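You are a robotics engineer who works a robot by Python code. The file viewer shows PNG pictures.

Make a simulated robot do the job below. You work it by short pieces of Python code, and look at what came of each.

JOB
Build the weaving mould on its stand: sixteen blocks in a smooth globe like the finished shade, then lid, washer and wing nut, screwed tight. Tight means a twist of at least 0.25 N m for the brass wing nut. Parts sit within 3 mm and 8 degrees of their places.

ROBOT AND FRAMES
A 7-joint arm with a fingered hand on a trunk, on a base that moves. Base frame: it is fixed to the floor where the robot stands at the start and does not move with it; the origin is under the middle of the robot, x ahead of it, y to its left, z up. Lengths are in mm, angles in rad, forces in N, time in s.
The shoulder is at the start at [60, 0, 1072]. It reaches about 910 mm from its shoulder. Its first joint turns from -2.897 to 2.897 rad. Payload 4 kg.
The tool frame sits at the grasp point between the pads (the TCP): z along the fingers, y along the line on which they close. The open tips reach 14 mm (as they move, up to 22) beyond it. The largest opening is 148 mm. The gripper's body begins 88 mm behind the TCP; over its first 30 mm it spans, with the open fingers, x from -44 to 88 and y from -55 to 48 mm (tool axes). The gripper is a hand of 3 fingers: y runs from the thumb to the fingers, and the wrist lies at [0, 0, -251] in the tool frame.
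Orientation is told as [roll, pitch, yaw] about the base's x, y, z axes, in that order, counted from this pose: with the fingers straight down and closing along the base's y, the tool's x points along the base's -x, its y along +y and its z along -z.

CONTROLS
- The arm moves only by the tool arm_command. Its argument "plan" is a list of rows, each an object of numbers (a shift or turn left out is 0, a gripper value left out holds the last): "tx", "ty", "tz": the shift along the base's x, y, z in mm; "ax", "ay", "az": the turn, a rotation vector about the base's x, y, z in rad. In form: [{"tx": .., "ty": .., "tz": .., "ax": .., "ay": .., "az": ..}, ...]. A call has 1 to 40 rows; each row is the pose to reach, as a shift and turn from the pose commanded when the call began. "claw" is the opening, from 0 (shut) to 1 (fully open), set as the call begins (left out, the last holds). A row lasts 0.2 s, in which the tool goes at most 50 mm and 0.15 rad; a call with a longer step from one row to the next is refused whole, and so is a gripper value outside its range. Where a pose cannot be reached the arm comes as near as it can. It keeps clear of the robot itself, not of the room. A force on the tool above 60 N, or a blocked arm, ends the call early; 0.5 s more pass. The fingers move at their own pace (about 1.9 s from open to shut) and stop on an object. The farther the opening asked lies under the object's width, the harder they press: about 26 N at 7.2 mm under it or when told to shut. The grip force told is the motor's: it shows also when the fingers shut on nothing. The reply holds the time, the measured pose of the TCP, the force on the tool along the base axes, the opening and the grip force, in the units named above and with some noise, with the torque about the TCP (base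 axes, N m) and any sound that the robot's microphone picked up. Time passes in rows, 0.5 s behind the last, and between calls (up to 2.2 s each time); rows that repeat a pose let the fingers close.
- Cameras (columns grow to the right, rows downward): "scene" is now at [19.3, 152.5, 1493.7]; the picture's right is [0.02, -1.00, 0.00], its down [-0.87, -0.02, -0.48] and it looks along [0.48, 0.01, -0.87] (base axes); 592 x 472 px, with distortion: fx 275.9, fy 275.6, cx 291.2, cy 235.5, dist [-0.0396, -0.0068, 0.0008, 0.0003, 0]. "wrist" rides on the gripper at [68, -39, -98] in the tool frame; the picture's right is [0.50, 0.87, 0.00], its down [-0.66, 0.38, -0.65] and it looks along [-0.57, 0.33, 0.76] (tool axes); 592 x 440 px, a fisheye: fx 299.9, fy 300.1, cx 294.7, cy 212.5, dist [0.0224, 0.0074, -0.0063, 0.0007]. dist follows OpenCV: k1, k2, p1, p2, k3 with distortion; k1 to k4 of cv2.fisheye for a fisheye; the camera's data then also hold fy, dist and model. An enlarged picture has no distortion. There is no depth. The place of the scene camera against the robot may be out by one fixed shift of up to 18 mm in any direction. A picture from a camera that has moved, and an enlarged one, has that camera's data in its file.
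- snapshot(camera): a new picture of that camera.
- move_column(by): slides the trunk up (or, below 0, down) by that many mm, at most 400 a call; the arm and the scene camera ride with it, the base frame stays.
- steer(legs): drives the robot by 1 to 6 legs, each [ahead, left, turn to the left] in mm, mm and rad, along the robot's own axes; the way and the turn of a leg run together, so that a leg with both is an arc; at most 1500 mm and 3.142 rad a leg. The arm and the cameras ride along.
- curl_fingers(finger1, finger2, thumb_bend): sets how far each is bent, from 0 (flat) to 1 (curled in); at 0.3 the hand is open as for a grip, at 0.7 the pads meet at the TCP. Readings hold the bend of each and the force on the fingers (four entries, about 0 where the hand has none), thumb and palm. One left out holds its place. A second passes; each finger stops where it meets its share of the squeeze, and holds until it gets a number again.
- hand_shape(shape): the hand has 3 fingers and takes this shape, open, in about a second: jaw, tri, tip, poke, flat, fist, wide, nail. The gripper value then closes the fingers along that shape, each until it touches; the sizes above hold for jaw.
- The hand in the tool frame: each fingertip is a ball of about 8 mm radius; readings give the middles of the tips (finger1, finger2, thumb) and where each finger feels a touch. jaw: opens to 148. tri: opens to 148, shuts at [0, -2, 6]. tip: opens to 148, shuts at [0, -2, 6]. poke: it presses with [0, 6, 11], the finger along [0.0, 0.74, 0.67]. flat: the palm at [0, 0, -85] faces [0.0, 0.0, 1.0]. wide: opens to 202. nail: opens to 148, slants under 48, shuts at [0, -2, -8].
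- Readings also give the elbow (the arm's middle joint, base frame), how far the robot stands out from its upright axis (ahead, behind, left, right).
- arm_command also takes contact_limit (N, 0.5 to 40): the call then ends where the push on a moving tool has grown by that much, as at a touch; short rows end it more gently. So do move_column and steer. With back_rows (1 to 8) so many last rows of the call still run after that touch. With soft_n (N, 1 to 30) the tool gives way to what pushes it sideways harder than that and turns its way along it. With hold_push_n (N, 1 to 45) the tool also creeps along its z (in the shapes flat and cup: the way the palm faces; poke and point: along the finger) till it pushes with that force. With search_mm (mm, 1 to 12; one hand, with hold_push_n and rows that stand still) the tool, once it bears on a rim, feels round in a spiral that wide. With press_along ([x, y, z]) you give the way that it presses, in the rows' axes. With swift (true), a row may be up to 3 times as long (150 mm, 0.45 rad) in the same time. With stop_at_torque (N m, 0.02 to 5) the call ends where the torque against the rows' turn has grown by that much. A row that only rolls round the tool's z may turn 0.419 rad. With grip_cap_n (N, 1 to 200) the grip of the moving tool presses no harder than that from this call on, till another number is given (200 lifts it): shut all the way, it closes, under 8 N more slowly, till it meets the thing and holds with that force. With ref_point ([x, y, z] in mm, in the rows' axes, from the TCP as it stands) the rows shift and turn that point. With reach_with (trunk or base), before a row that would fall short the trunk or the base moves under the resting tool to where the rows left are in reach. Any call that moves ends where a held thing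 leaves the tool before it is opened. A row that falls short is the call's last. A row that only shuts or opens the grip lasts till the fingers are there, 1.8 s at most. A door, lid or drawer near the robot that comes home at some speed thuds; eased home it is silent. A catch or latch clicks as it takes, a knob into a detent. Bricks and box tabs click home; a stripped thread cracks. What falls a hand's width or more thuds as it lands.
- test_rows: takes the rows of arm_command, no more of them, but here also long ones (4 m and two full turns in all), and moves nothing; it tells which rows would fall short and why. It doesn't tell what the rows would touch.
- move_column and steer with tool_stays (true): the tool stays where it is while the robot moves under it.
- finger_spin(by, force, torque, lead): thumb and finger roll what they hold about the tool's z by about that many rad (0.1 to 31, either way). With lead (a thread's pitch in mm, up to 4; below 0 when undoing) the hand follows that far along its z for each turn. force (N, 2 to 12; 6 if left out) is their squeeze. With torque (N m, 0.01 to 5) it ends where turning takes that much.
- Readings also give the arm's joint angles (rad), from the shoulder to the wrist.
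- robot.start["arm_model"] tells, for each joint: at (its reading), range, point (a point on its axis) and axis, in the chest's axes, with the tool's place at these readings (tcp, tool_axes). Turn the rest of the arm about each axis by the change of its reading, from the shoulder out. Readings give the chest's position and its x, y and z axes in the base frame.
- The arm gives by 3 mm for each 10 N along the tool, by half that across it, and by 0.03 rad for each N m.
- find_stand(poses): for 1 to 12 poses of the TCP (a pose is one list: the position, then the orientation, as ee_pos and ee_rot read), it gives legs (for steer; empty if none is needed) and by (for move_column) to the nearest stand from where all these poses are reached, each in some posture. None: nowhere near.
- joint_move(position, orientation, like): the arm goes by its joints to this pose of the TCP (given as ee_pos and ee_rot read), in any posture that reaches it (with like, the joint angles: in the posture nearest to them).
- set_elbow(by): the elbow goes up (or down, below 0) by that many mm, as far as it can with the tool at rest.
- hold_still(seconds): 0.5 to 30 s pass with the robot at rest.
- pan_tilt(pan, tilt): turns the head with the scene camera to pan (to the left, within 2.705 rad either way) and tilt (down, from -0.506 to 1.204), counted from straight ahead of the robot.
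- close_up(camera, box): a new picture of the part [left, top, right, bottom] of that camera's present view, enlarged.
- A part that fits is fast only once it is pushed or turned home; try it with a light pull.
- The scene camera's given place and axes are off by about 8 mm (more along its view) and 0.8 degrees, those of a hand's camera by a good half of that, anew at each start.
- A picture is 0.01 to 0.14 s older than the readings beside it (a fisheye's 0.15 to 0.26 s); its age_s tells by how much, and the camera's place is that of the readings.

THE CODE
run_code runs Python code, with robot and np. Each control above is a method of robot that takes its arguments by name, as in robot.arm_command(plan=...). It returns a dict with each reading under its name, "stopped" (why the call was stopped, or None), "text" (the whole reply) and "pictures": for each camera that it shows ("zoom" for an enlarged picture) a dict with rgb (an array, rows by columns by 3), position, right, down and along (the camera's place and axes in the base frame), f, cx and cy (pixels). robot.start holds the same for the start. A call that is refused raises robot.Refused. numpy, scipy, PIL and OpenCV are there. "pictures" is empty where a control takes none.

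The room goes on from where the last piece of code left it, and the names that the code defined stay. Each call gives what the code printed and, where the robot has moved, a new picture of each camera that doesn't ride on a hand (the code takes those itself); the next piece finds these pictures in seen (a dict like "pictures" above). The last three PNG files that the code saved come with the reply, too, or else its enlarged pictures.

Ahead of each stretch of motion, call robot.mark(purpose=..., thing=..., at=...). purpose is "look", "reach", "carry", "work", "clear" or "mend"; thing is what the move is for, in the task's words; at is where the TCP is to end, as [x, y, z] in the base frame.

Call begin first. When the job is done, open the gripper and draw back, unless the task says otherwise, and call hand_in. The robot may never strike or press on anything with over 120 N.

Request:
begin()

```text
The code runs in /workdir/runs/start0.
time_s: 0.0
ee_pos: [304.3, -170.7, 1089.0]
ee_rot: [0.0, -0.001, 0.001]
wrist_force: [-0.5, 0.1, 0.0]
moment: [0.01, 0.0, -0.03]
width: 148.0
grip_force: 0.1
shape: jaw
bend: [0.3, 0.3, 0.3]
finger forces: [0.0, 0.0, 0.0, 0.0, 0.0, 0.1]
fingertips: [[71.1, 41.1, 6.3], [-71.3, 40.6, 6.1], [0.2, -81.9, 6.4]]
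joint angles: [0.379, -0.175, -0.202, 2.07, -0.037, 1.243, -2.136]
elbow: [34.2, 4.3, 1410.9]
trunk travel left (down, up): [-507.0, 83.0]
robot x, y, heading: [0.5, -0.8, 0.001]
stands out: [386.0, 285.0, 330.0, 261.0]
chest position: [-0.7, 1.2, 1071.9]
chest axes: [[1.0, 0.0, 0.0], [0.0, 1.0, 0.0], [0.0, 0.0, 1.0]]
head pan, tilt: [0.019, 1.065]
at 0 s; pictures: scene
```

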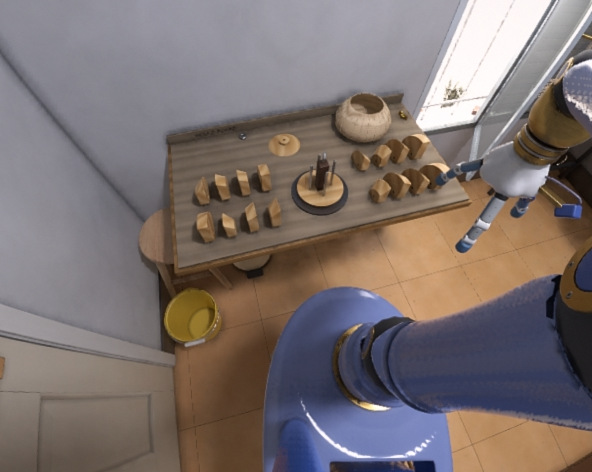

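```python
import pprint
s=robot.start
print(s.keys())
for k in s:
    if k not in('pictures','text'): print(k, s[k])
print({k:v for k,v in s['pictures']['scene'].items() if k!='rgb'})
from PIL import Image
def save(p,n):
    Image.fromarray(p['rgb']).save(n)
for i,b in enumerate([[160,90,480,280],[185,150,295,250],[280,130,380,230]]):
    r=robot.close_up(camera='scene',box=b)
    p=r['pictures']['zoom']; print(p['rgb'].shape,{k:v for k,v in p.items() if k!='rgb'})
    save(p,f'z{i}.png')
```

```text
dict_keys(['stopped', 'text', 'time_s', 'ee_pos', 'ee_rot', 'wrist_force', 'moment', 'width', 'grip_force', 'shape', 'bend', 'finger forces', 'fingertips', 'joint angles', 'elbow', 'trunk travel left (down, up)', 'robot x, y, heading', 'stands out', 'chest position', 'chest axes', 'head pan, tilt', 'pictures', 'arm_model'])
stopped None
time_s 0.0
ee_pos [304.3, -170.7, 1089.0]
ee_rot [0.0, -0.001, 0.001]
wrist_force [-0.5, 0.1, 0.0]
moment [0.01, 0.0, -0.03]
width 148.0
grip_force 0.1
shape jaw
bend [0.3, 0.3, 0.3]
finger forces [0.0, 0.0, 0.0, 0.0, 0.0, 0.1]
fingertips [[71.1, 41.1, 6.3], [-71.3, 40.6, 6.1], [0.2, -81.9, 6.4]]
joint angles [0.379, -0.175, -0.202, 2.07, -0.037, 1.243, -2.136]
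elbow [34.2, 4.3, 1410.9]
trunk travel left (down, up) [-507.0, 83.0]
robot x, y, heading [0.5, -0.8, 0.001]
stands out [386.0, 285.0, 330.0, 261.0]
chest position [-0.7, 1.2, 1071.9]
chest axes [[1.0, 0.0, 0.0], [0.0, 1.0, 0.0], [0.0, 0.0, 1.0]]
head pan, tilt [0.019, 1.065]
arm_model {'at': [0.37804, -0.17366, -0.20193, 2.06961, -0.03665, 1.24233, -2.13593], 'range': [[-2.86234, 2.86234], [-1.46608, 2.05949], [-2.56563, 2.56563], [0.03491, 2.56563], [-2.86234, 2.86234], [-2.00713, 2.00713], [-3.00197, 3.00197]], 'point': [[60.0, 0.0, -161.7], [60.0, 0.0, 0.2], [43.8, 6.4, 99.7], [36.0, 1.6, 337.9], [127.9, -58.3, 339.1], [303.7, -169.8, 268.1], [303.7, -169.8, 198.1]], 'axis': [[0.0, 0.0, -1.0], [0.369, 0.9294, 0.0], [-0.1606, 0.0637, 0.985], [0.5452, 0.8376, 0.0347], [0.7994, -0.5069, -0.3225], [0.5355, 0.8445, -0.0001], [0.0, -0.0001, -1.0]], 'slides': [False, False, False, False, False, False, False], 'tcp': [303.7, -169.8, 17.5], 'tool_axes': [[-1.0, 0.0001, 0.0], [0.0001, 1.0, -0.0001], [0.0, -0.0001, -1.0]]}
{'position': array([  19.3,  152.5, 1493.7]), 'right': array([ 0.0191, -0.9998,  0.    ]), 'down': array([-0.8746, -0.0167, -0.4846]), 'along': array([ 0.4845,  0.0092, -0.8748]), 'f': 275.9, 'cx': 291.2, 'cy': 235.5, 'fy': 275.6, 'dist': array([-0.0396, -0.0068,  0.0008,  0.0003,  0.    ]), 'model': 'radial', 'age_s': 0.031}
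(476, 592, 3) {'position': array([  19.3,  152.5, 1493.7]), 'right': array([ 0.0191, -0.9998,  0.    ]), 'down': array([-0.8746, -0.0167, -0.4846]), 'along': array([ 0.4845,  0.0092, -0.8748]), 'f': 494.5, 'cx': 240.9, 'cy': 332.9, 'age_s': 0.031}
(476, 592, 3) {'position': array([  19.3,  152.5, 1493.7]), 'right': array([ 0.0191, -0.9998,  0.    ]), 'down': array([-0.8746, -0.0167, -0.4846]), 'along': array([ 0.4845,  0.0092, -0.8748]), 'f': 1299.2, 'cx': 539.8, 'cy': 407.6, 'age_s': 0.031}
(476, 592, 3) {'position': array([  19.3,  152.5, 1493.7]), 'right': array([ 0.0191, -0.9998,  0.    ]), 'down': array([-0.8746, -0.0167, -0.4846]), 'along': array([ 0.4845,  0.0092, -0.8748]), 'f': 1296.6, 'cx': 111.6, 'cy': 502.0, 'age_s': 0.031}
at 0 s; pictures: z0.png, z1.png, z2.png
```

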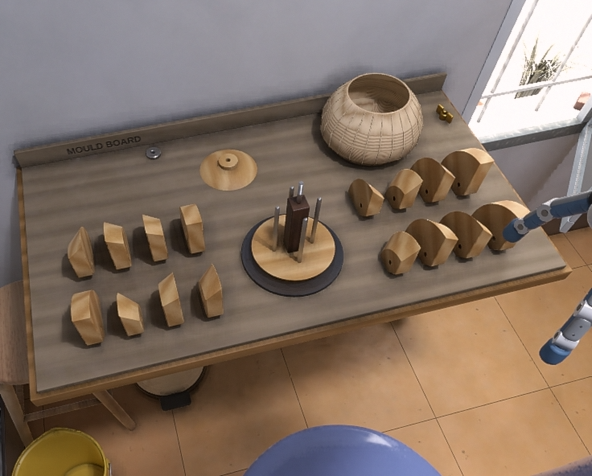

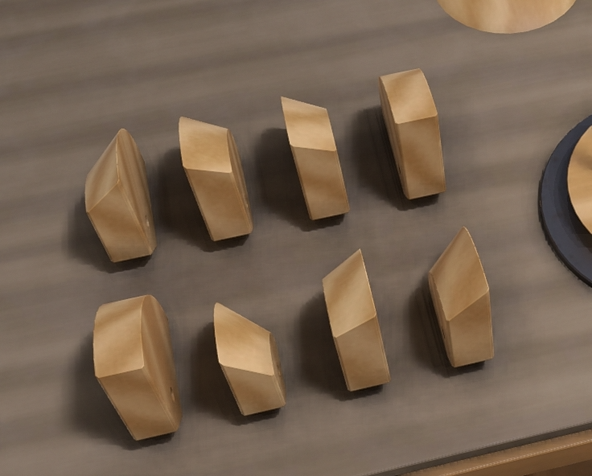

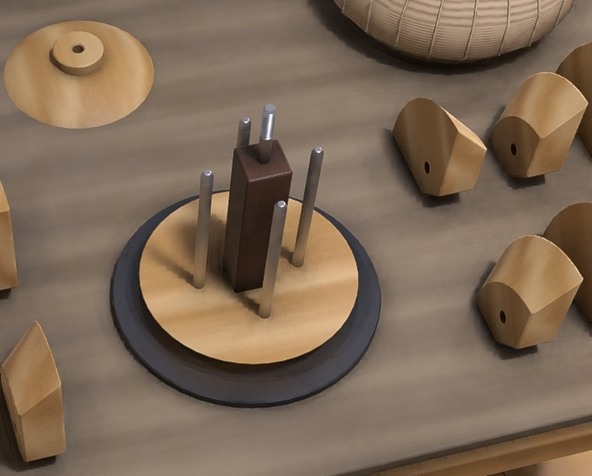

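```python
for i,b in enumerate([[345,125,455,215],[295,140,345,220],[330,85,420,145]]):
    r=robot.close_up(camera='scene',box=b)
    p=r['pictures']['zoom']
    save(p,f'z{i}.png')
```

```text
at 0 s; pictures: z0.png, z1.png, z2.png
```

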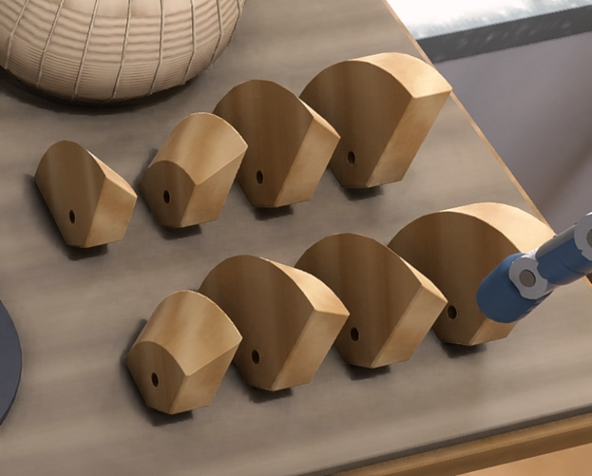

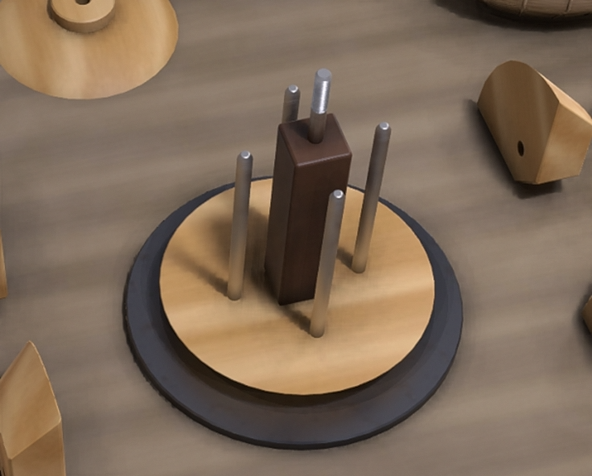

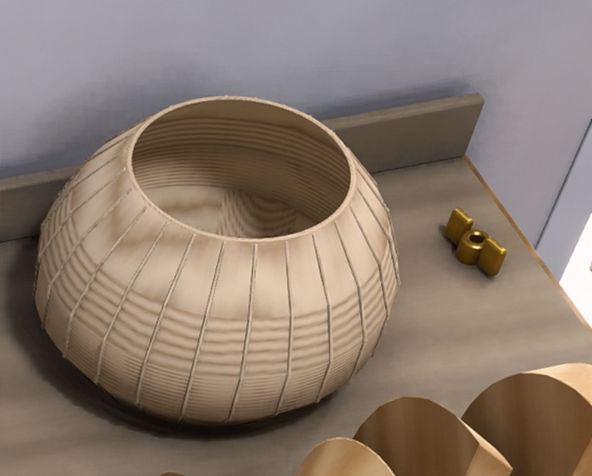

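```python
r=robot.snapshot(camera='wrist')
w0=r['pictures']['wrist']; print({k:v for k,v in w0.items() if k!='rgb'})
save(w0,'z0.png')
import os; print(os.getcwd(), os.listdir('.'))
```

```text
{'position': array([ 236.4, -208.7, 1187.6]), 'right': array([-5.006e-01,  8.657e-01, -8.000e-04]), 'down': array([0.655 , 0.3794, 0.6535]), 'along': array([ 0.566 ,  0.3266, -0.7569]), 'f': 299.9, 'cx': 294.7, 'cy': 212.5, 'fy': 300.1, 'dist': array([ 0.0224,  0.0074, -0.0063,  0.0007]), 'model': 'fisheye', 'age_s': 0.189}
/workdir/runs/start0 ['now.json', '.link', '.new', '.mark', 'z0.png', '.shown', 'z1.png', 'printed.txt', 'pics', 'z2.png']
at 0 s; pictures: z0.png
```

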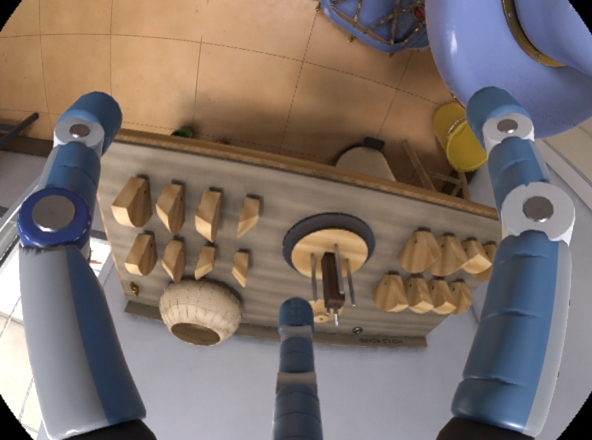

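```python
import cv2, pickle
Z={}
def zoom(cam,box,name):
    p=robot.close_up(camera=cam,box=box)['pictures']['zoom']
    Z[name]=p; save(p,name+'.png'); return p
zoom('wrist',[275,205,385,335],'w_stand')
zoom('wrist',[365,210,500,325],'w_left')
zoom('wrist',[105,165,270,300],'w_right')
for k in Z: print(k,Z[k]['rgb'].shape,{a:b for a,b in Z[k].items() if a!='rgb'})
```

```text
w_stand (592, 592, 3) {'position': array([ 236.4, -208.7, 1187.6]), 'right': array([-5.006e-01,  8.657e-01, -8.000e-04]), 'down': array([0.655 , 0.3794, 0.6535]), 'along': array([ 0.566 ,  0.3266, -0.7569]), 'f': 1259.5, 'cx': 133.2, 'cy': 32.4, 'age_s': 0.189}
w_left (592, 592, 3) {'position': array([ 236.4, -208.7, 1187.6]), 'right': array([-5.006e-01,  8.657e-01, -8.000e-04]), 'down': array([0.655 , 0.3794, 0.6535]), 'along': array([ 0.566 ,  0.3266, -0.7569]), 'f': 970.0, 'cx': -231.6, 'cy': 75.0, 'age_s': 0.189}
w_right (592, 592, 3) {'position': array([ 236.4, -208.7, 1187.6]), 'right': array([-5.006e-01,  8.657e-01, -8.000e-04]), 'down': array([0.655 , 0.3794, 0.6535]), 'along': array([ 0.566 ,  0.3266, -0.7569]), 'f': 891.1, 'cx': 665.4, 'cy': 223.7, 'age_s': 0.189}
at 0 s; pictures: w_stand.png, w_left.png, w_right.png
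```

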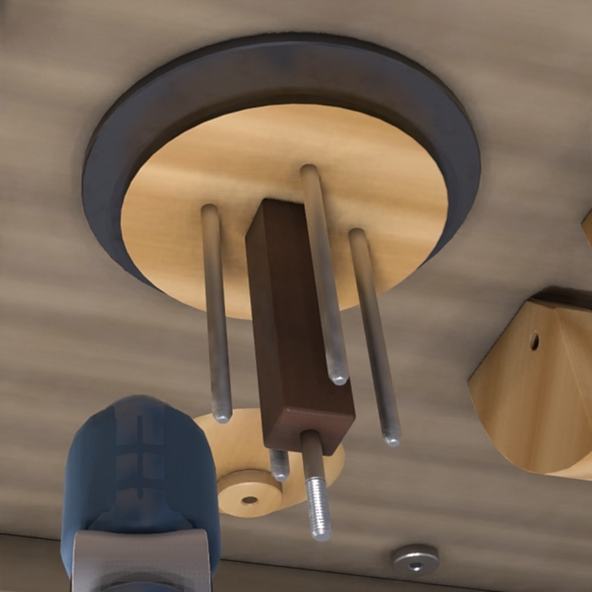

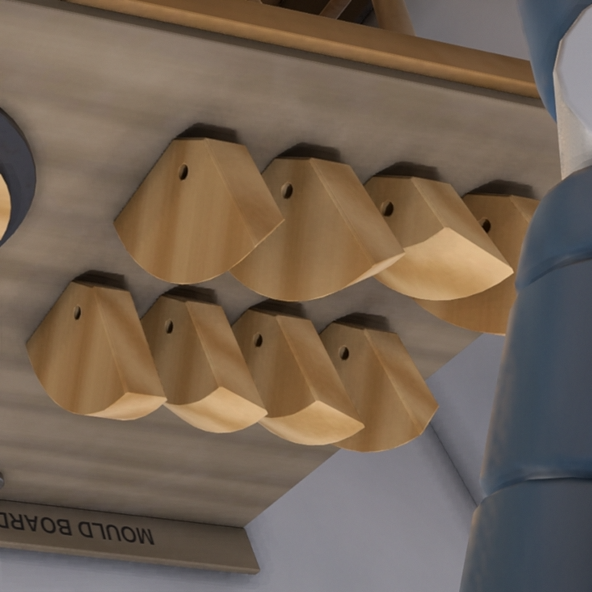

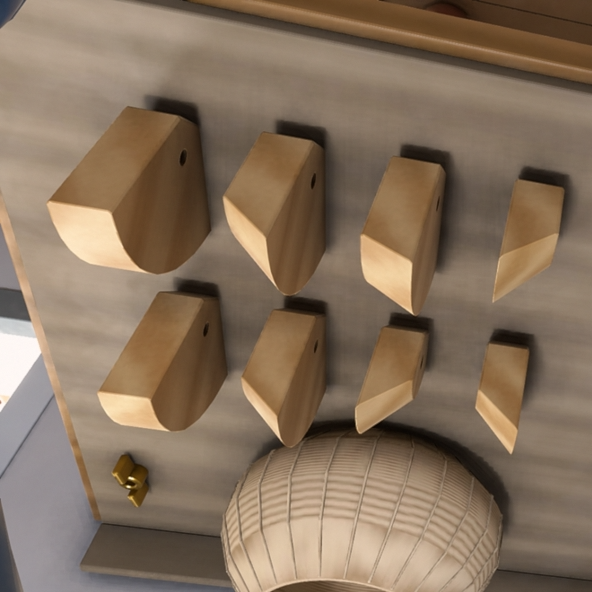

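```python
zoom('scene',[285,145,355,220],'s_stand')
zoom('scene',[185,155,295,250],'s_left')
zoom('scene',[345,125,455,215],'s_right')
def ray(p,u,v):
    d=p['along']+(u-p['cx'])/p['f']*p['right']+(v-p['cy'])/p['f']*p['down']
    return np.array(p['position'],float), d/np.linalg.norm(d)
def proj(p,X):
    X=np.asarray(X,float)-p['position']
    z=X@p['along']
    return np.stack([p['cx']+p['f']*(X@p['right'])/z, p['cy']+p['f']*(X@p['down'])/z],-1)
def tri(obs):
    A=np.zeros((3,3));b=np.zeros(3);R=[]
    for n,u,v in obs:
        o,d=ray(Z[n] if isinstance(n,str) else n,u,v);M=np.eye(3)-np.outer(d,d);A+=M;b+=M@o;R.append((o,M))
    X=np.linalg.solve(A,b)
    return X,[round(float(np.linalg.norm(M@(X-o))),1) for o,M in R]
def onz(n,u,v,z):
    o,d=ray(Z[n] if isinstance(n,str) else n,u,v); return o+d*(z-o[2])/d[2]
np.set_printoptions(precision=2,suppress=True,linewidth=150)
```

```text
at 0 s; pictures: s_stand.png, s_left.png, s_right.png
```

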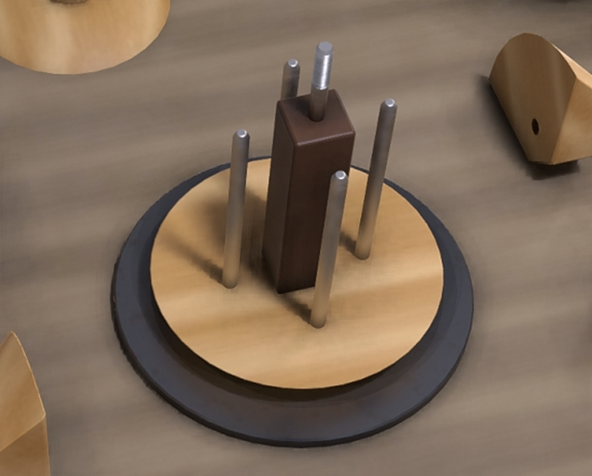

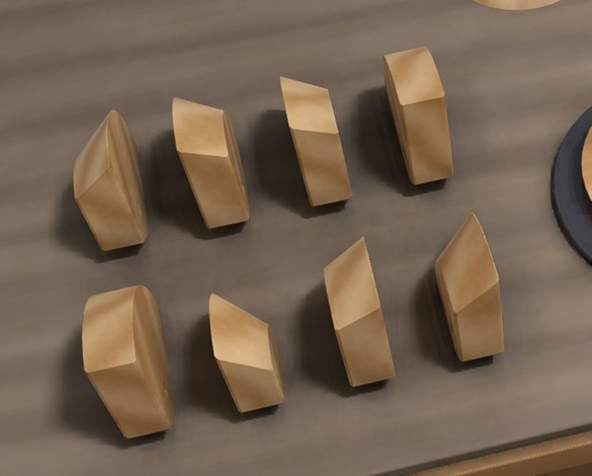

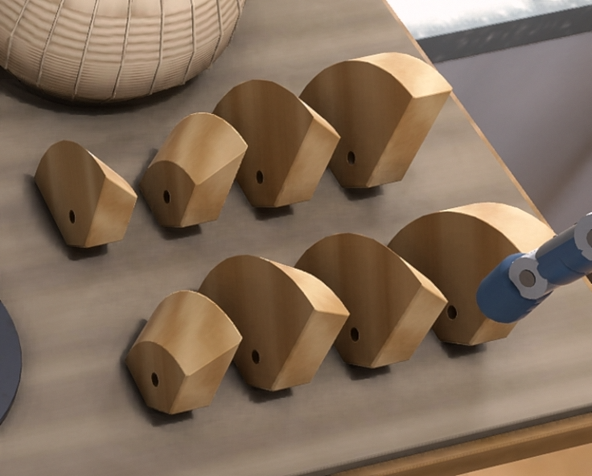

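```python
for nm,o in dict(stud=[('s_stand',324,46),('w_stand',322,537)],
  pinN=[('s_stand',341,174),('w_stand',340,381)],
  pinL=[('s_stand',242,132),('w_stand',393,443)],
  pinR=[('s_stand',390,102),('w_stand',223,419)],
  pinF=[('s_stand',293,62),('w_stand',280,477)],
  bN=[('s_stand',318,323),('w_stand',309,170)],
  bL=[('s_stand',230,284),('w_stand',357,235)],
  bR=[('s_stand',362,255),('w_stand',209,210)],
  ).items(): print(nm,*tri(o))
def show(p,n,g=1.0):
    a=(255*(p['rgb']/255.)**g).astype(np.uint8); Image.fromarray(a).save(n)
p=zoom('scene',[240,195,290,235],'t1'); show(p,'t1.png',0.6)
p=zoom('wrist',[165,175,235,235],'t2'); show(p,'t2.png',0.6)
p=zoom('scene',[365,170,415,210],'t3'); show(p,'t3.png',0.6)
```

```text
stud [580.42  72.1  956.97] [3.9, 3.9]
pinN [546.86  61.83 914.14] [3.5, 3.5]
pinL [570.46 104.9  914.41] [3.6, 3.6]
pinR [589.78  37.62 914.41] [3.6, 3.6]
pinF [613.63  80.61 914.54] [3.7, 3.7]
bN [546.83  61.26 807.16] [3.5, 3.5]
bL [569.64 104.32 808.64] [4.0, 4.0]
bR [590.18  37.18 807.54] [3.9, 3.9]
at 0 s; pictures: t1.png, t2.png, t3.png
```

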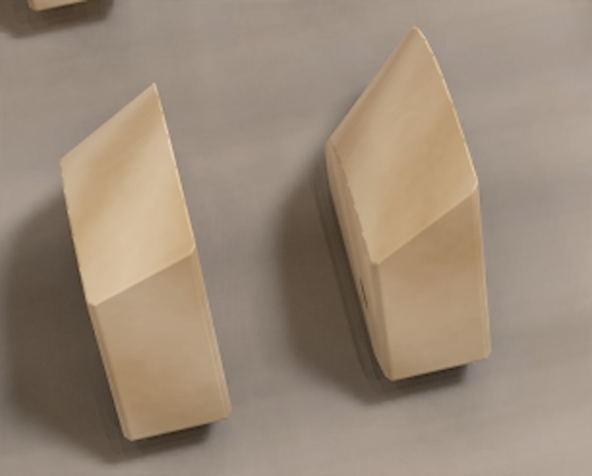

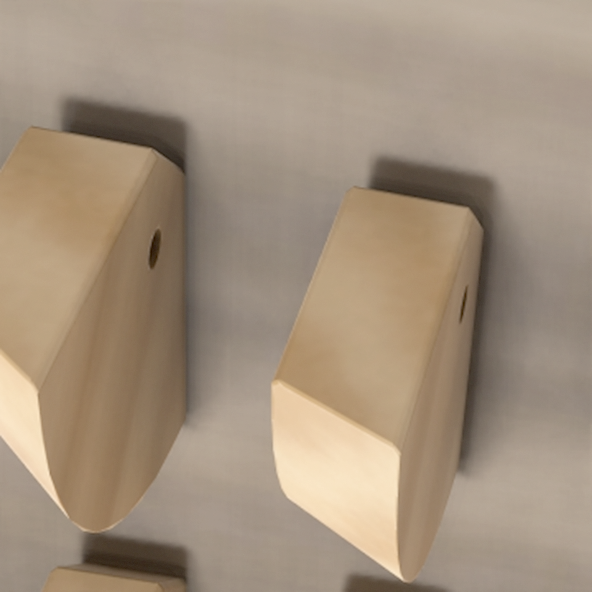

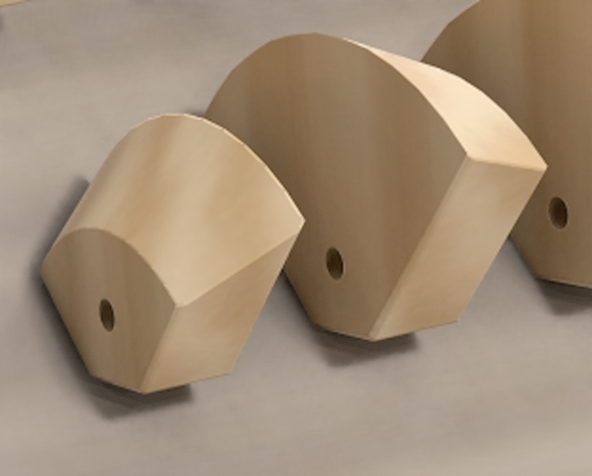

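```python
SR=dict(C1=[(171,414),(210,404),(185,376),(241,339)],C2=[(272,391),(309,382),(316,311),(349,315)],C3=[(367,368),(402,360),(419,284),(446,299)],
D1=[(83,248),(120,240),(103,174),(136,196)],D2=[(181,228),(216,220),(195,186),(247,147)],D3=[(274,207),(308,200),(314,119),(340,138)],D4=[(363,188),(399,181),(417,96),(451,91)])
WR=dict(C1=[(563,186),(518,180),(559,233),(499,259)],C2=[(440,162),(394,156),(413,261),(361,235)],C3=[(310,139),(262,131),(266,236),(224,197)],
D1=[(528,347),(490,343),(519,428),(476,406)],D2=[(424,331),(386,326),(412,380),(356,409)],D3=[(314,314),(274,309),(277,418),(242,375)],D4=[(204,296),(159,291),(153,400),(99,393)])
for k in SR:
    P=[tri([('s_right',*a),('w_right',*b)]) for a,b in zip(SR[k],WR[k])]
    X=np.array([p[0] for p in P])
    print(k,X.round(1).tolist(),[p[1][0] for p in P],'t',np.linalg.norm(X[0]-X[1]).round(1),'l+',np.linalg.norm(X[0]-X[2]).round(1),'l-',np.linalg.norm(X[1]-X[3]).round(1))
zoom('scene',[160,115,310,200],'s_tl');zoom('scene',[330,80,480,215],'s_tr');zoom('wrist',[285,290,400,350],'w_lid')
```

```text
C1 [[527.4, -104.7, 799.6], [533.8, -128.4, 802.0], [527.8, -102.8, 836.9], [535.8, -128.7, 862.4]] [3.0, 3.2, 3.4, 4.1] t 24.7 l+ 37.4 l- 60.5
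C2 [[546.9, -169.1, 798.1], [553.0, -192.1, 800.3], [543.6, -167.0, 877.7], [553.1, -192.6, 863.9]] [3.1, 3.5, 3.7, 4.1] t 23.8 l+ 79.7 l- 63.7
C3 [[571.4, -234.5, 791.8], [578.8, -258.1, 791.5], [567.2, -231.3, 873.7], [573.1, -256.4, 854.3]] [3.9, 4.3, 3.4, 3.2] t 24.7 l+ 82.1 l- 63.0
D1 [[658.6, -65.9, 799.6], [663.3, -89.7, 802.8], [658.5, -64.0, 863.5], [660.2, -89.5, 850.7]] [3.5, 3.8, 2.7, 7.8] t 24.5 l+ 63.9 l- 48.0
D2 [[673.5, -130.3, 803.3], [678.2, -153.0, 805.9], [673.8, -129.0, 841.3], [679.6, -154.0, 868.6]] [3.5, 3.4, 4.2, 4.3] t 23.3 l+ 38.0 l- 62.7
D3 [[694.1, -194.6, 802.3], [698.7, -217.1, 804.7], [688.5, -191.4, 883.2], [698.2, -217.8, 858.0]] [3.6, 3.9, 4.4, 3.3] t 23.0 l+ 81.2 l- 53.3
D4 [[712.7, -257.0, 801.7], [716.5, -280.5, 805.3], [701.0, -253.2, 888.5], [711.0, -278.5, 885.6]] [3.7, 4.2, 2.6, 4.2] t 24.1 l+ 87.6 l- 80.5
at 0 s; pictures: s_tl.png, s_tr.png, w_lid.png
```

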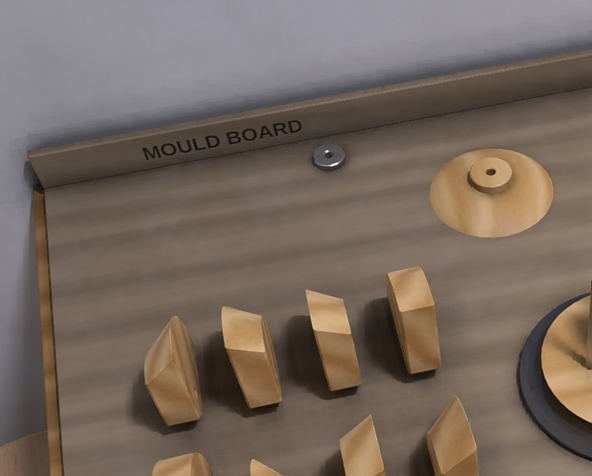

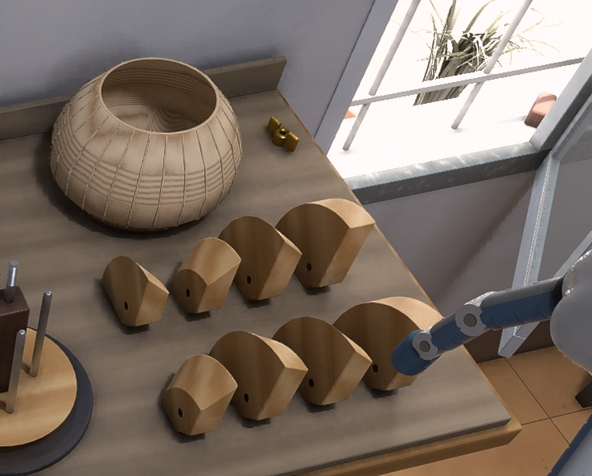

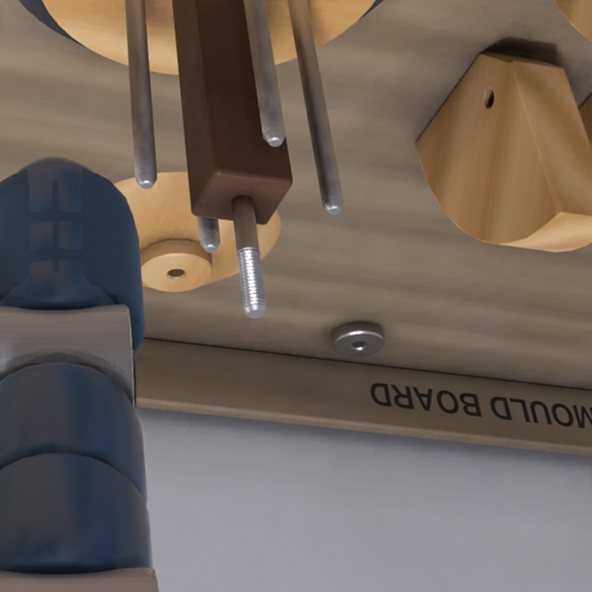

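```python
def zq(cam,box):
    return robot.close_up(camera=cam,box=[int(b) for b in box])['pictures']['zoom']
def mosaic(cam,box,step,f):
    # stitch enlarged tiles into one pinhole picture
    tiles=[]
    xs=np.arange(box[0],box[2],step*0.8); ys=np.arange(box[1],box[3],step*0.65)
    H=472 if cam=='scene' else 440
    for x in xs:
        for y in ys:
            tiles.append(zq(cam,[x,y,min(x+step,592),min(y+step*0.8,H)]))
    lo=np.min([[-t['cx']/t['f'],-t['cy']/t['f']] for t in tiles],0)
    hi=np.max([[(t['rgb'].shape[1]-t['cx'])/t['f'],(t['rgb'].shape[0]-t['cy'])/t['f']] for t in tiles],0)
    W,Hh=((hi-lo)*f).astype(int); cx,cy=-lo*f
    acc=np.zeros((Hh,W,3),np.float32);wt=np.zeros((Hh,W),np.float32)
    for t in tiles:
        s=f/t['f'];M=np.array([[s,0,cx-s*t['cx']],[0,s,cy-s*t['cy']]])
        h,w=t['rgb'].shape[:2]
        m=np.outer(np.minimum(np.arange(h),np.arange(h)[::-1]),np.minimum(np.arange(w),np.arange(w)[::-1])).astype(np.float32)**2*(t['f']/1000)**4
        mm=cv2.warpAffine(m,M,(W,Hh))
        acc+=cv2.warpAffine(t['rgb'].astype(np.float32),M,(W,Hh),flags=cv2.INTER_CUBIC,borderMode=cv2.BORDER_REPLICATE)*mm[...,None];wt+=mm
    p={k:v for k,v in tiles[0].items() if k!='rgb'}
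    p.update(rgb=np.clip(acc/np.maximum(wt,1e-6)[...,None],0,255).astype(np.uint8),f=f,cx=cx,cy=cy)
    return p
import time;t=time.time()
Z['S0']=mosaic('scene',[160,85,460,260],95,1600.);print(Z['S0']['rgb'].shape,time.time()-t)
Z['W0']=mosaic('wrist',[95,140,490,345],100,1300.);print(Z['W0']['rgb'].shape,time.time()-t)
save(Z['S0'],'S0.png');save(Z['W0'],'W0.png')
```

```text
(1203, 1940, 3) 5.347201108932495
(1848, 2631, 3) 19.80423641204834
at 0 s; pictures: S0.png
```

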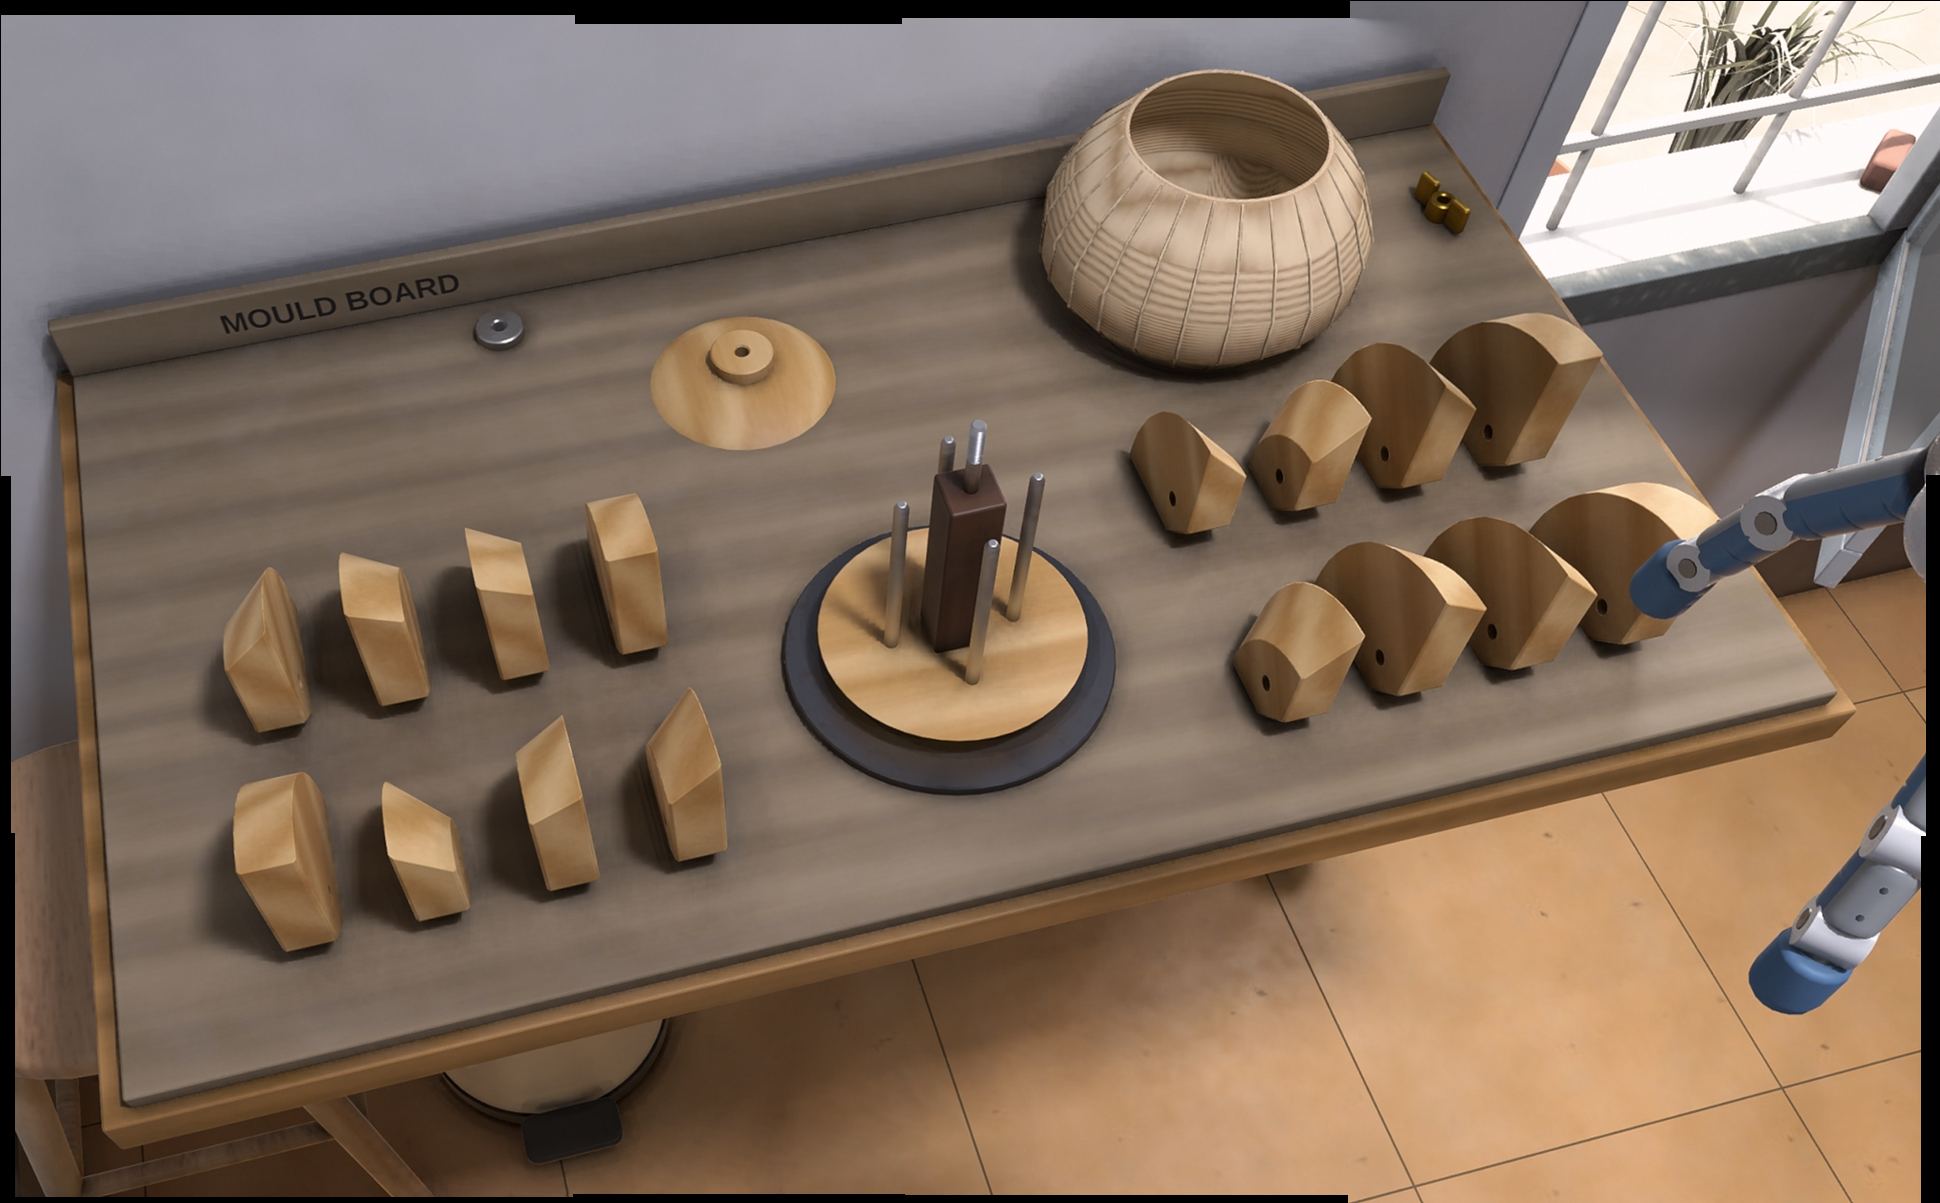

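```python
def crop(p,x0,y0,x1,y1,s=1.0):
    q=dict(p);a=p['rgb'][y0:y1,x0:x1]
    if s!=1: a=cv2.resize(a,None,fx=s,fy=s,interpolation=cv2.INTER_CUBIC if s>1 else cv2.INTER_AREA)
    q.update(rgb=np.ascontiguousarray(a),f=p['f']*s,cx=(p['cx']-x0+0.5)*s-0.5,cy=(p['cy']-y0+0.5)*s-0.5);return q
p=Z['W0'];print(p['cx'],p['cy'])
Z['W0']=crop(p,int(p['cx'])-1000,int(p['cy'])-420,int(p['cx'])+1000,int(p['cy'])+750)
save(Z['W0'],'W0.png');print(Z['W0']['rgb'].shape)
```

```text
1220.011645962733 489.46937438584996
(1170, 2000, 3)
at 0 s; pictures: W0.png
```

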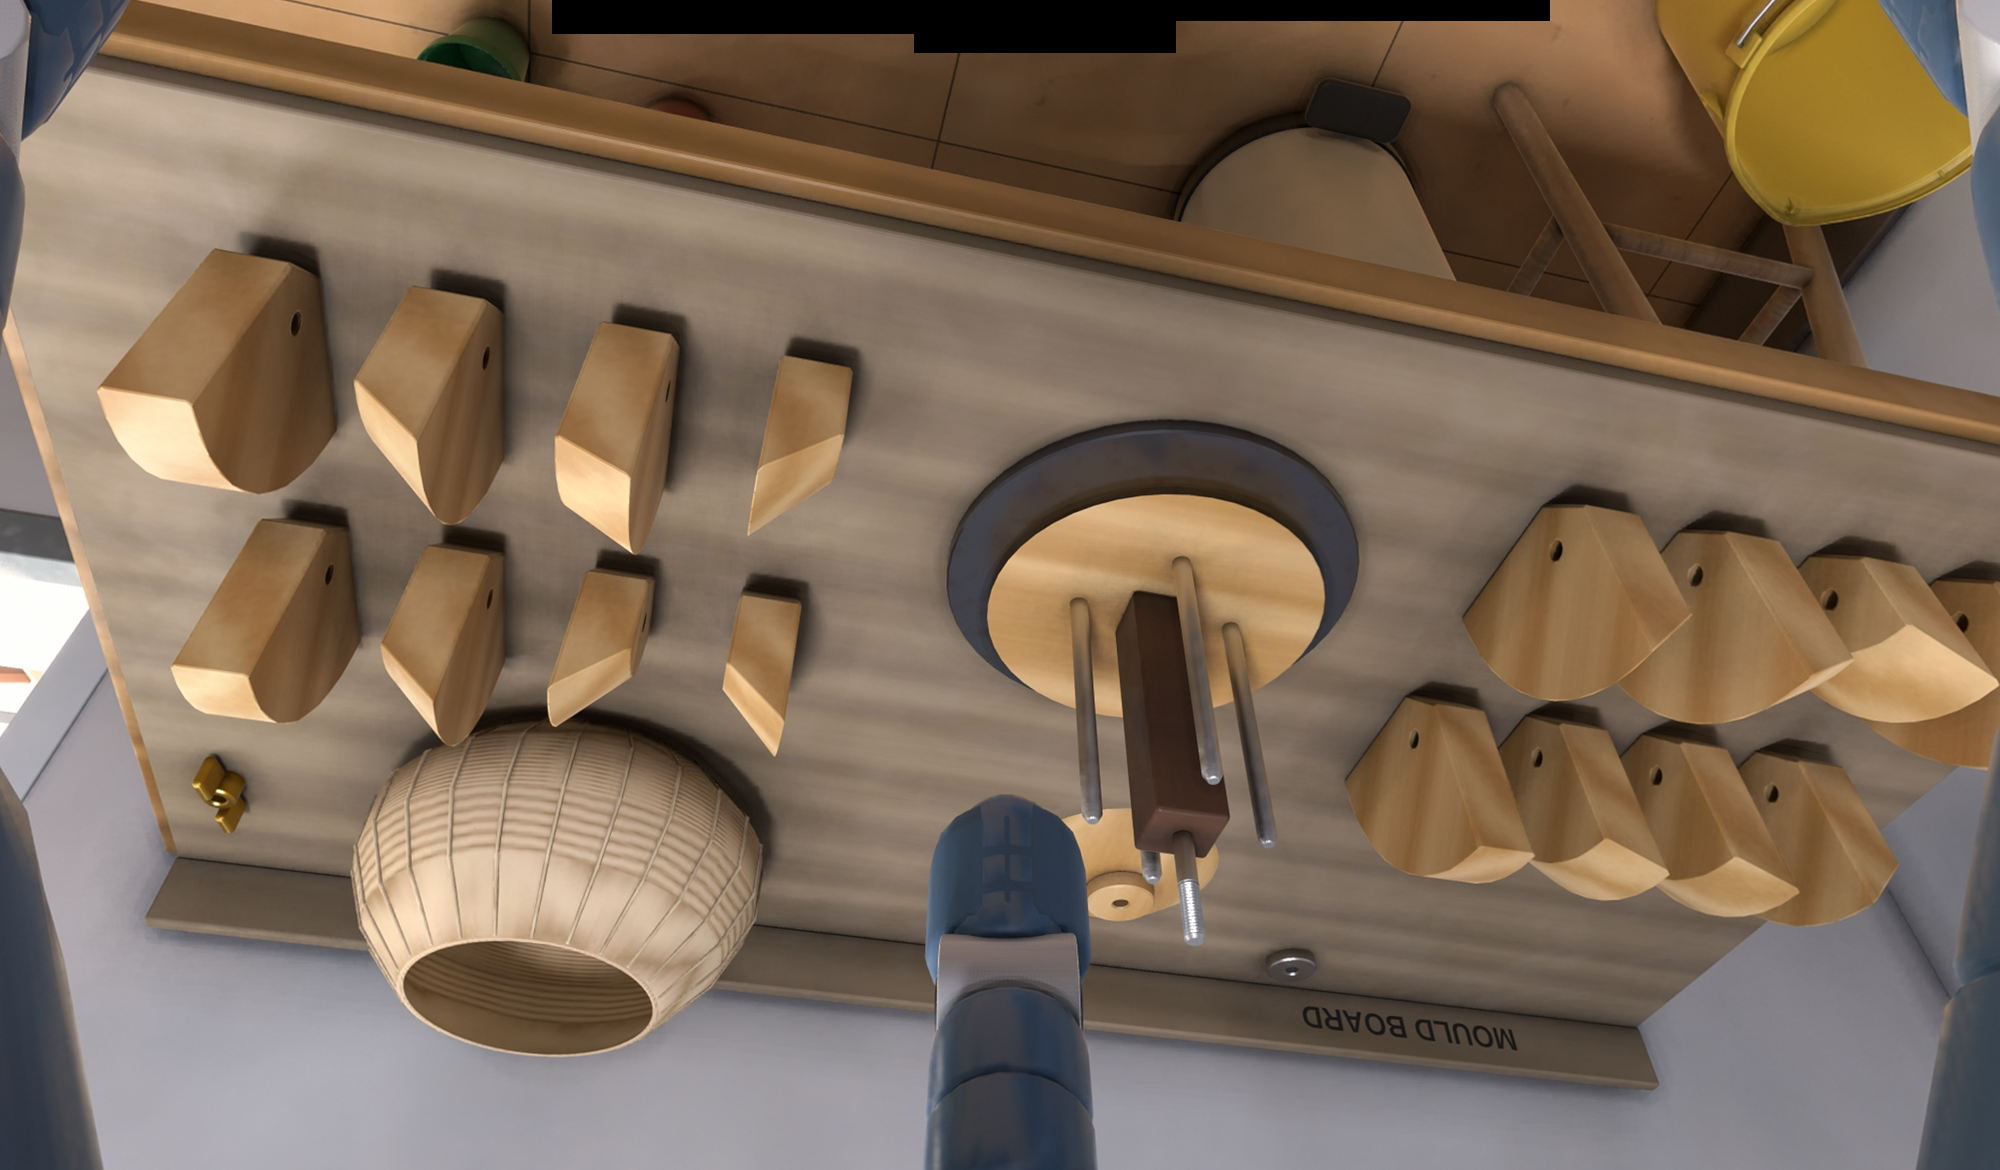

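```python
from scipy.optimize import least_squares
from scipy.spatial.transform import Rotation as Rot
obs=[]
K=['b+','b-','t+','t-']
for k in SR:
    for j in range(4):
        obs.append((k,K[j],'s_right',*SR[k][j]));obs.append((k,K[j],'w_right',*WR[k][j]))
for j,uv in enumerate([(180,115),(127,107),(112,210),(49,203)]): obs.append(('C4',K[j],'w_right',*uv))
obs.append(('C4','b+','s_right',466,346))
SL=dict(A4=[(287,951),(334,941),(238,874),(295,862)],A3=[(420,921),(467,910),(388,856),(456,869)],A2=[(551,890),(598,879),(532,824),(582,798)],A1=[(678,861),(725,850),(671,804),(720,765)],
B4=[(259,732),(304,723),(226,670),(264,630)],B3=[(382,706),(427,696),(347,617),(404,623)],B2=[(503,679),(547,670),(478,589),(532,594)],B1=[(622,654),(665,645),(607,558),(657,548)])
for k in SL:
    for j in range(4): obs.append((k,K[j],'S0',*SL[k][j]))
WL=dict(A1={'b-':(1588,505),'b+':(1637,513),'t-':(1690,615),'h-':(1556,550),'f-':(1463,620)},A2={'b-':(1727,532),'b+':(1773,540),'t-':(1852,658),'h-':(1695,574)},
A3={'b-':(1868,560),'b+':(1912,568),'t-':(1908,625),'t+':(1998,682),'h-':(1829,599)},A4={'h-':(1961,621)},B1={'b-':(1437,703),'b+':(1477,709),'t-':(1485,846),'t+':(1534,855),'h-':(1414,739),'f-':(1346,780)},
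B2={'b-':(1560,724),'b+':(1599,729),'t-':(1607,838),'t+':(1669,873),'h-':(1537,757)},B3={'b-':(1682,741),'b+':(1719,747),'t-':(1735,857),'t+':(1799,891),'h-':(1657,776)},
B4={'b-':(1802,760),'b+':(1837,766),'t-':(1885,880),'t+':(1899,863),'h-':(1772,793)},
C4={'h+':(295,323),'f+':(336,429)},C3={'h+':(486,358)},C2={'h+':(668,391)},D4={'h+':(329,574),'f+':(361,641)},D3={'h+':(489,599)},D2={'h+':(645,623)})
for k in WL:
    for a,uv in WL[k].items(): obs.append((k,a,'W0',*uv))
for k,uv in dict(C1=(1266,682),C2=(1380,657),C3=(1493,631),C4=(1602,606),D1=(1172,498),D2=(1279,475),D3=(1384,453),D4=(1488,431)).items(): obs.append((k,'h+','S0',*uv))
obs+= [('C1','f+','S0',1234,658),('D1','f+','S0',1130,457)]
names=[a+str(i) for a in 'ABCD' for i in range(1,5)]
free=dict(stud=[('S0',978,425),('W0',1193,939)],pinN=[('S0',993,544),('W0',1213,778)],pinL=[('S0',902,506),('W0',1268,842)],pinR=[('S0',1037,477),('W0',1092,819)],pinF=[('S0',949,440),('W0',1152,877)],
 lid=[('S0',742,351),('W0',1121,903)],washer=[('S0',499,325),('W0',1291,971)],nut=[('S0',1443,199),('W0',220,801)],
 railR=[('S0',1433,123),('W0',176,857)],railL=[('S0',74,374),('W0',1639,1028)],railRt=[('S0',1449,73),('W0',146,918)],railLt=[('S0',50,328),('W0',1659,1086)],
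 bN=[('s_stand',318,323),('w_stand',309,170)],bL=[('s_stand',230,284),('w_stand',357,235)],bR=[('s_stand',362,255),('w_stand',209,210)],
 postNL=[('S0',951,516),('W0',1228,818)],postNR=[('S0',1005,504),('W0',1156,808)],postFR=[('S0',988,465),('W0',1139,848)])
def corr(p,c):
    q=dict(p);R=Rot.from_rotvec(c[3:]).as_matrix()
    q['position']=p['position']+c[:3]
    for k in('right','down','along'):q[k]=R@p[k]
    return q
def bpt(b,g,key):
    x,y,psi,rp,rm=b; zt,t,c,h=g
    eu=np.array([np.cos(psi),np.sin(psi),0]);ew=np.array([-np.sin(psi),np.cos(psi),0]);ez=np.array([0,0,1.])
    s=1 if key[1]=='+' else -1;r=rp if s>0 else rm
    O=np.array([x,y,zt])+s*t/2*ew
    return O+{'b':c*ez,'t':r*ez,'h':h*(eu+ez),'f':r*eu}[key[0]]
fn=list(free)
x0=[np.zeros(12),[782,25,18,25]]
for k in names:
    o=[o for o in obs if o[0]==k and o[1]=='b+'][0];P=onz(o[2],o[3],o[4],800);x0.append([P[0],P[1]-12,0.26,80,80])
for k in fn: x0.append(tri(free[k])[0])
x0=np.concatenate(x0)
def res(x):
    C={n:corr(Z[n],x[:6] if n[0] in 'sS' else x[6:12]) for n in Z}
    g=x[12:16];B=x[16:96].reshape(16,5);F=x[96:].reshape(-1,3);r=[]
    for k,a,n,u,v in obs: r.append((proj(C[n],bpt(B[names.index(k)],g,a))-(u,v))*1400/C[n]['f'])
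    for i,k in enumerate(fn):
        for n,u,v in free[k]: r.append((proj(C[n],F[i])-(u,v))*1400/C[n]['f'])
    r.append(x[:3]/9);r.append(x[3:6]/0.01);r.append(x[6:9]/3);r.append(x[9:12]/0.005)
    r.append((B[:,2]-B[:,2].mean())/0.03)
    return np.concatenate(r)
sol=least_squares(res,x0,loss='soft_l1',f_scale=1.5);x=sol.x
print('rms',np.sqrt(np.mean(sol.fun**2)),'scene',x[:3],np.degrees(x[3:6]),'wrist',x[6:9],np.degrees(x[9:12]));print('g',x[12:16])
B=x[16:96].reshape(16,5);F=dict(zip(fn,x[96:].reshape(-1,3)))
for k,b in zip(names,B):print(k,b[:2],np.degrees(b[2]).round(1),b[3:])
for k in F:print(k,F[k])
X0=x.copy()
```

```text
rms 3.929777416747777 scene [ 3.62 -8.61 15.63] [0.62 0.66 0.24] wrist [-0.39  0.82 -1.17] [ 0.35  0.5  -0.06]
g [783.37  25.04  20.29  24.24]
A1 [434.54 202.86] 16.5 [75.07 97.86]
A2 [416.51 266.48] 13.9 [83.56 93.82]
A3 [398.86 331.34] 15.7 [82.82 57.93]
A4 [379.21 394.38] 15.7 [98.31 97.68]
B1 [565.59 240.57] 16.4 [97.65 96.73]
B2 [547.63 304.31] 15.8 [96.96 83.3 ]
B3 [529.07 367.92] 16.7 [97.21 83.05]
B4 [510.38 432.54] 13.9 [74.38 94.24]
C1 [ 526.01 -115.12] 15.8 [58.33 84.54]
C2 [ 543.82 -178.6 ] 17.9 [96.72 84.49]
C3 [ 562.26 -241.56] 16.6 [95.89 75.18]
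C4 [ 580.44 -304.47] 16.1 [95.88 97.6 ]
D1 [656.03 -76.34] 16.0 [81.73 69.67]
D2 [ 673.68 -140.3 ] 17.1 [58.7 84.6]
D3 [ 692.05 -203.71] 16.6 [97.31 73.52]
D4 [ 709.68 -266.6 ] 16.0 [98.07 97.52]
stud [580.38  71.82 956.99]
pinN [545.17  61.8  914.86]
pinL [569.09 105.15 914.76]
pinR [589.17  38.3  914.37]
pinF [612.54  81.21 914.28]
lid [791.45 194.96 807.4 ]
washer [832.12 351.93 790.77]
nut [ 945.58 -261.44  799.14]
railR [1043.04 -276.02  784.61]
railL [788.53 617.33 786.47]
railRt [1046.87 -275.5   819.27]
railLt [789.09 616.98 823.75]
bN [543.89  61.97 809.51]
bL [567.7  105.43 810.25]
bR [587.53  38.13 809.17]
postNL [562.67  81.45 915.25]
postNR [571.16  54.86 914.62]
postFR [594.25  62.55 916.65]
at 0 s; pictures: none, as the robot has not moved
```

```python
r=sol.fun[:2*len(obs)].reshape(-1,2)
for o,e in zip(obs,r):
    if np.linalg.norm(e)>3.5: print(o,e)
print(sol.fun[2*len(obs):2*len(obs)+4*len(fn)].reshape(-1,4))
```

```text
('C1', 't-', 'w_right', 499, 259) [4.33 0.06]
('C3', 'b+', 'w_right', 310, 139) [5.35 1.61]
('C3', 'b-', 's_right', 402, 360) [ 4.76 -1.04]
('C3', 't+', 's_right', 419, 284) [2.49 2.74]
('D1', 'b+', 'w_right', 528, 347) [2.35 3.25]
('D1', 't+', 's_right', 103, 174) [2.4  4.59]
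('D1', 't-', 's_right', 136, 196) [  3.   -11.06]
('D1', 't-', 'w_right', 476, 406) [ 4.23 -0.93]
('D3', 'b+', 'w_right', 314, 314) [3.09 1.82]
('D4', 't+', 'w_right', 153, 400) [-6.89  0.77]
('A2', 't-', 'S0', 582, 798) [-0.41  3.78]
('B4', 't-', 'S0', 264, 630) [-0.33  6.1 ]
('A1', 'b-', 'W0', 1588, 505) [-3.39 -1.66]
('A1', 't-', 'W0', 1690, 615) [-33.36  38.96]
('A2', 'b+', 'W0', 1773, 540) [4.33 0.41]
('A2', 't-', 'W0', 1852, 658) [-44.31  11.07]
('A3', 'b-', 'W0', 1868, 560) [-6.25 -3.23]
('B1', 'b+', 'W0', 1477, 709) [6.78 1.  ]
('B2', 'b+', 'W0', 1599, 729) [7.42 0.63]
('B3', 'b+', 'W0', 1719, 747) [6.93 0.54]
('B4', 'b+', 'W0', 1837, 766) [5.01 0.2 ]
('B4', 't-', 'W0', 1885, 880) [-9.2  15.94]
[[-0.06  0.24 -0.08  0.13]
 [-0.06  0.33 -0.1   0.18]
 [ 0.03 -0.16  0.05 -0.09]
 [ 0.04 -0.17  0.06 -0.09]
 [-0.2   0.94 -0.3   0.47]
 [-0.06  0.2  -0.09  0.13]
 [ 0.17 -0.76  0.32 -0.5 ]
 [-0.29  0.44 -0.23  0.22]
 [-0.59  0.83 -0.46  0.41]
 [-0.16  1.04 -0.41  0.75]
 [-0.62  0.78 -0.45  0.38]
 [ 0.08 -0.4   0.18 -0.31]
 [ 0.07 -1.03  0.25 -0.52]
 [ 0.13 -2.07  0.39 -0.82]
 [ 0.14 -1.53  0.35 -0.68]
 [ 0.06 -0.32  0.11 -0.18]
 [ 0.04 -0.17  0.06 -0.09]
 [-0.07  0.28 -0.1   0.16]]
at 0 s; pictures: none, as the robot has not moved
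```

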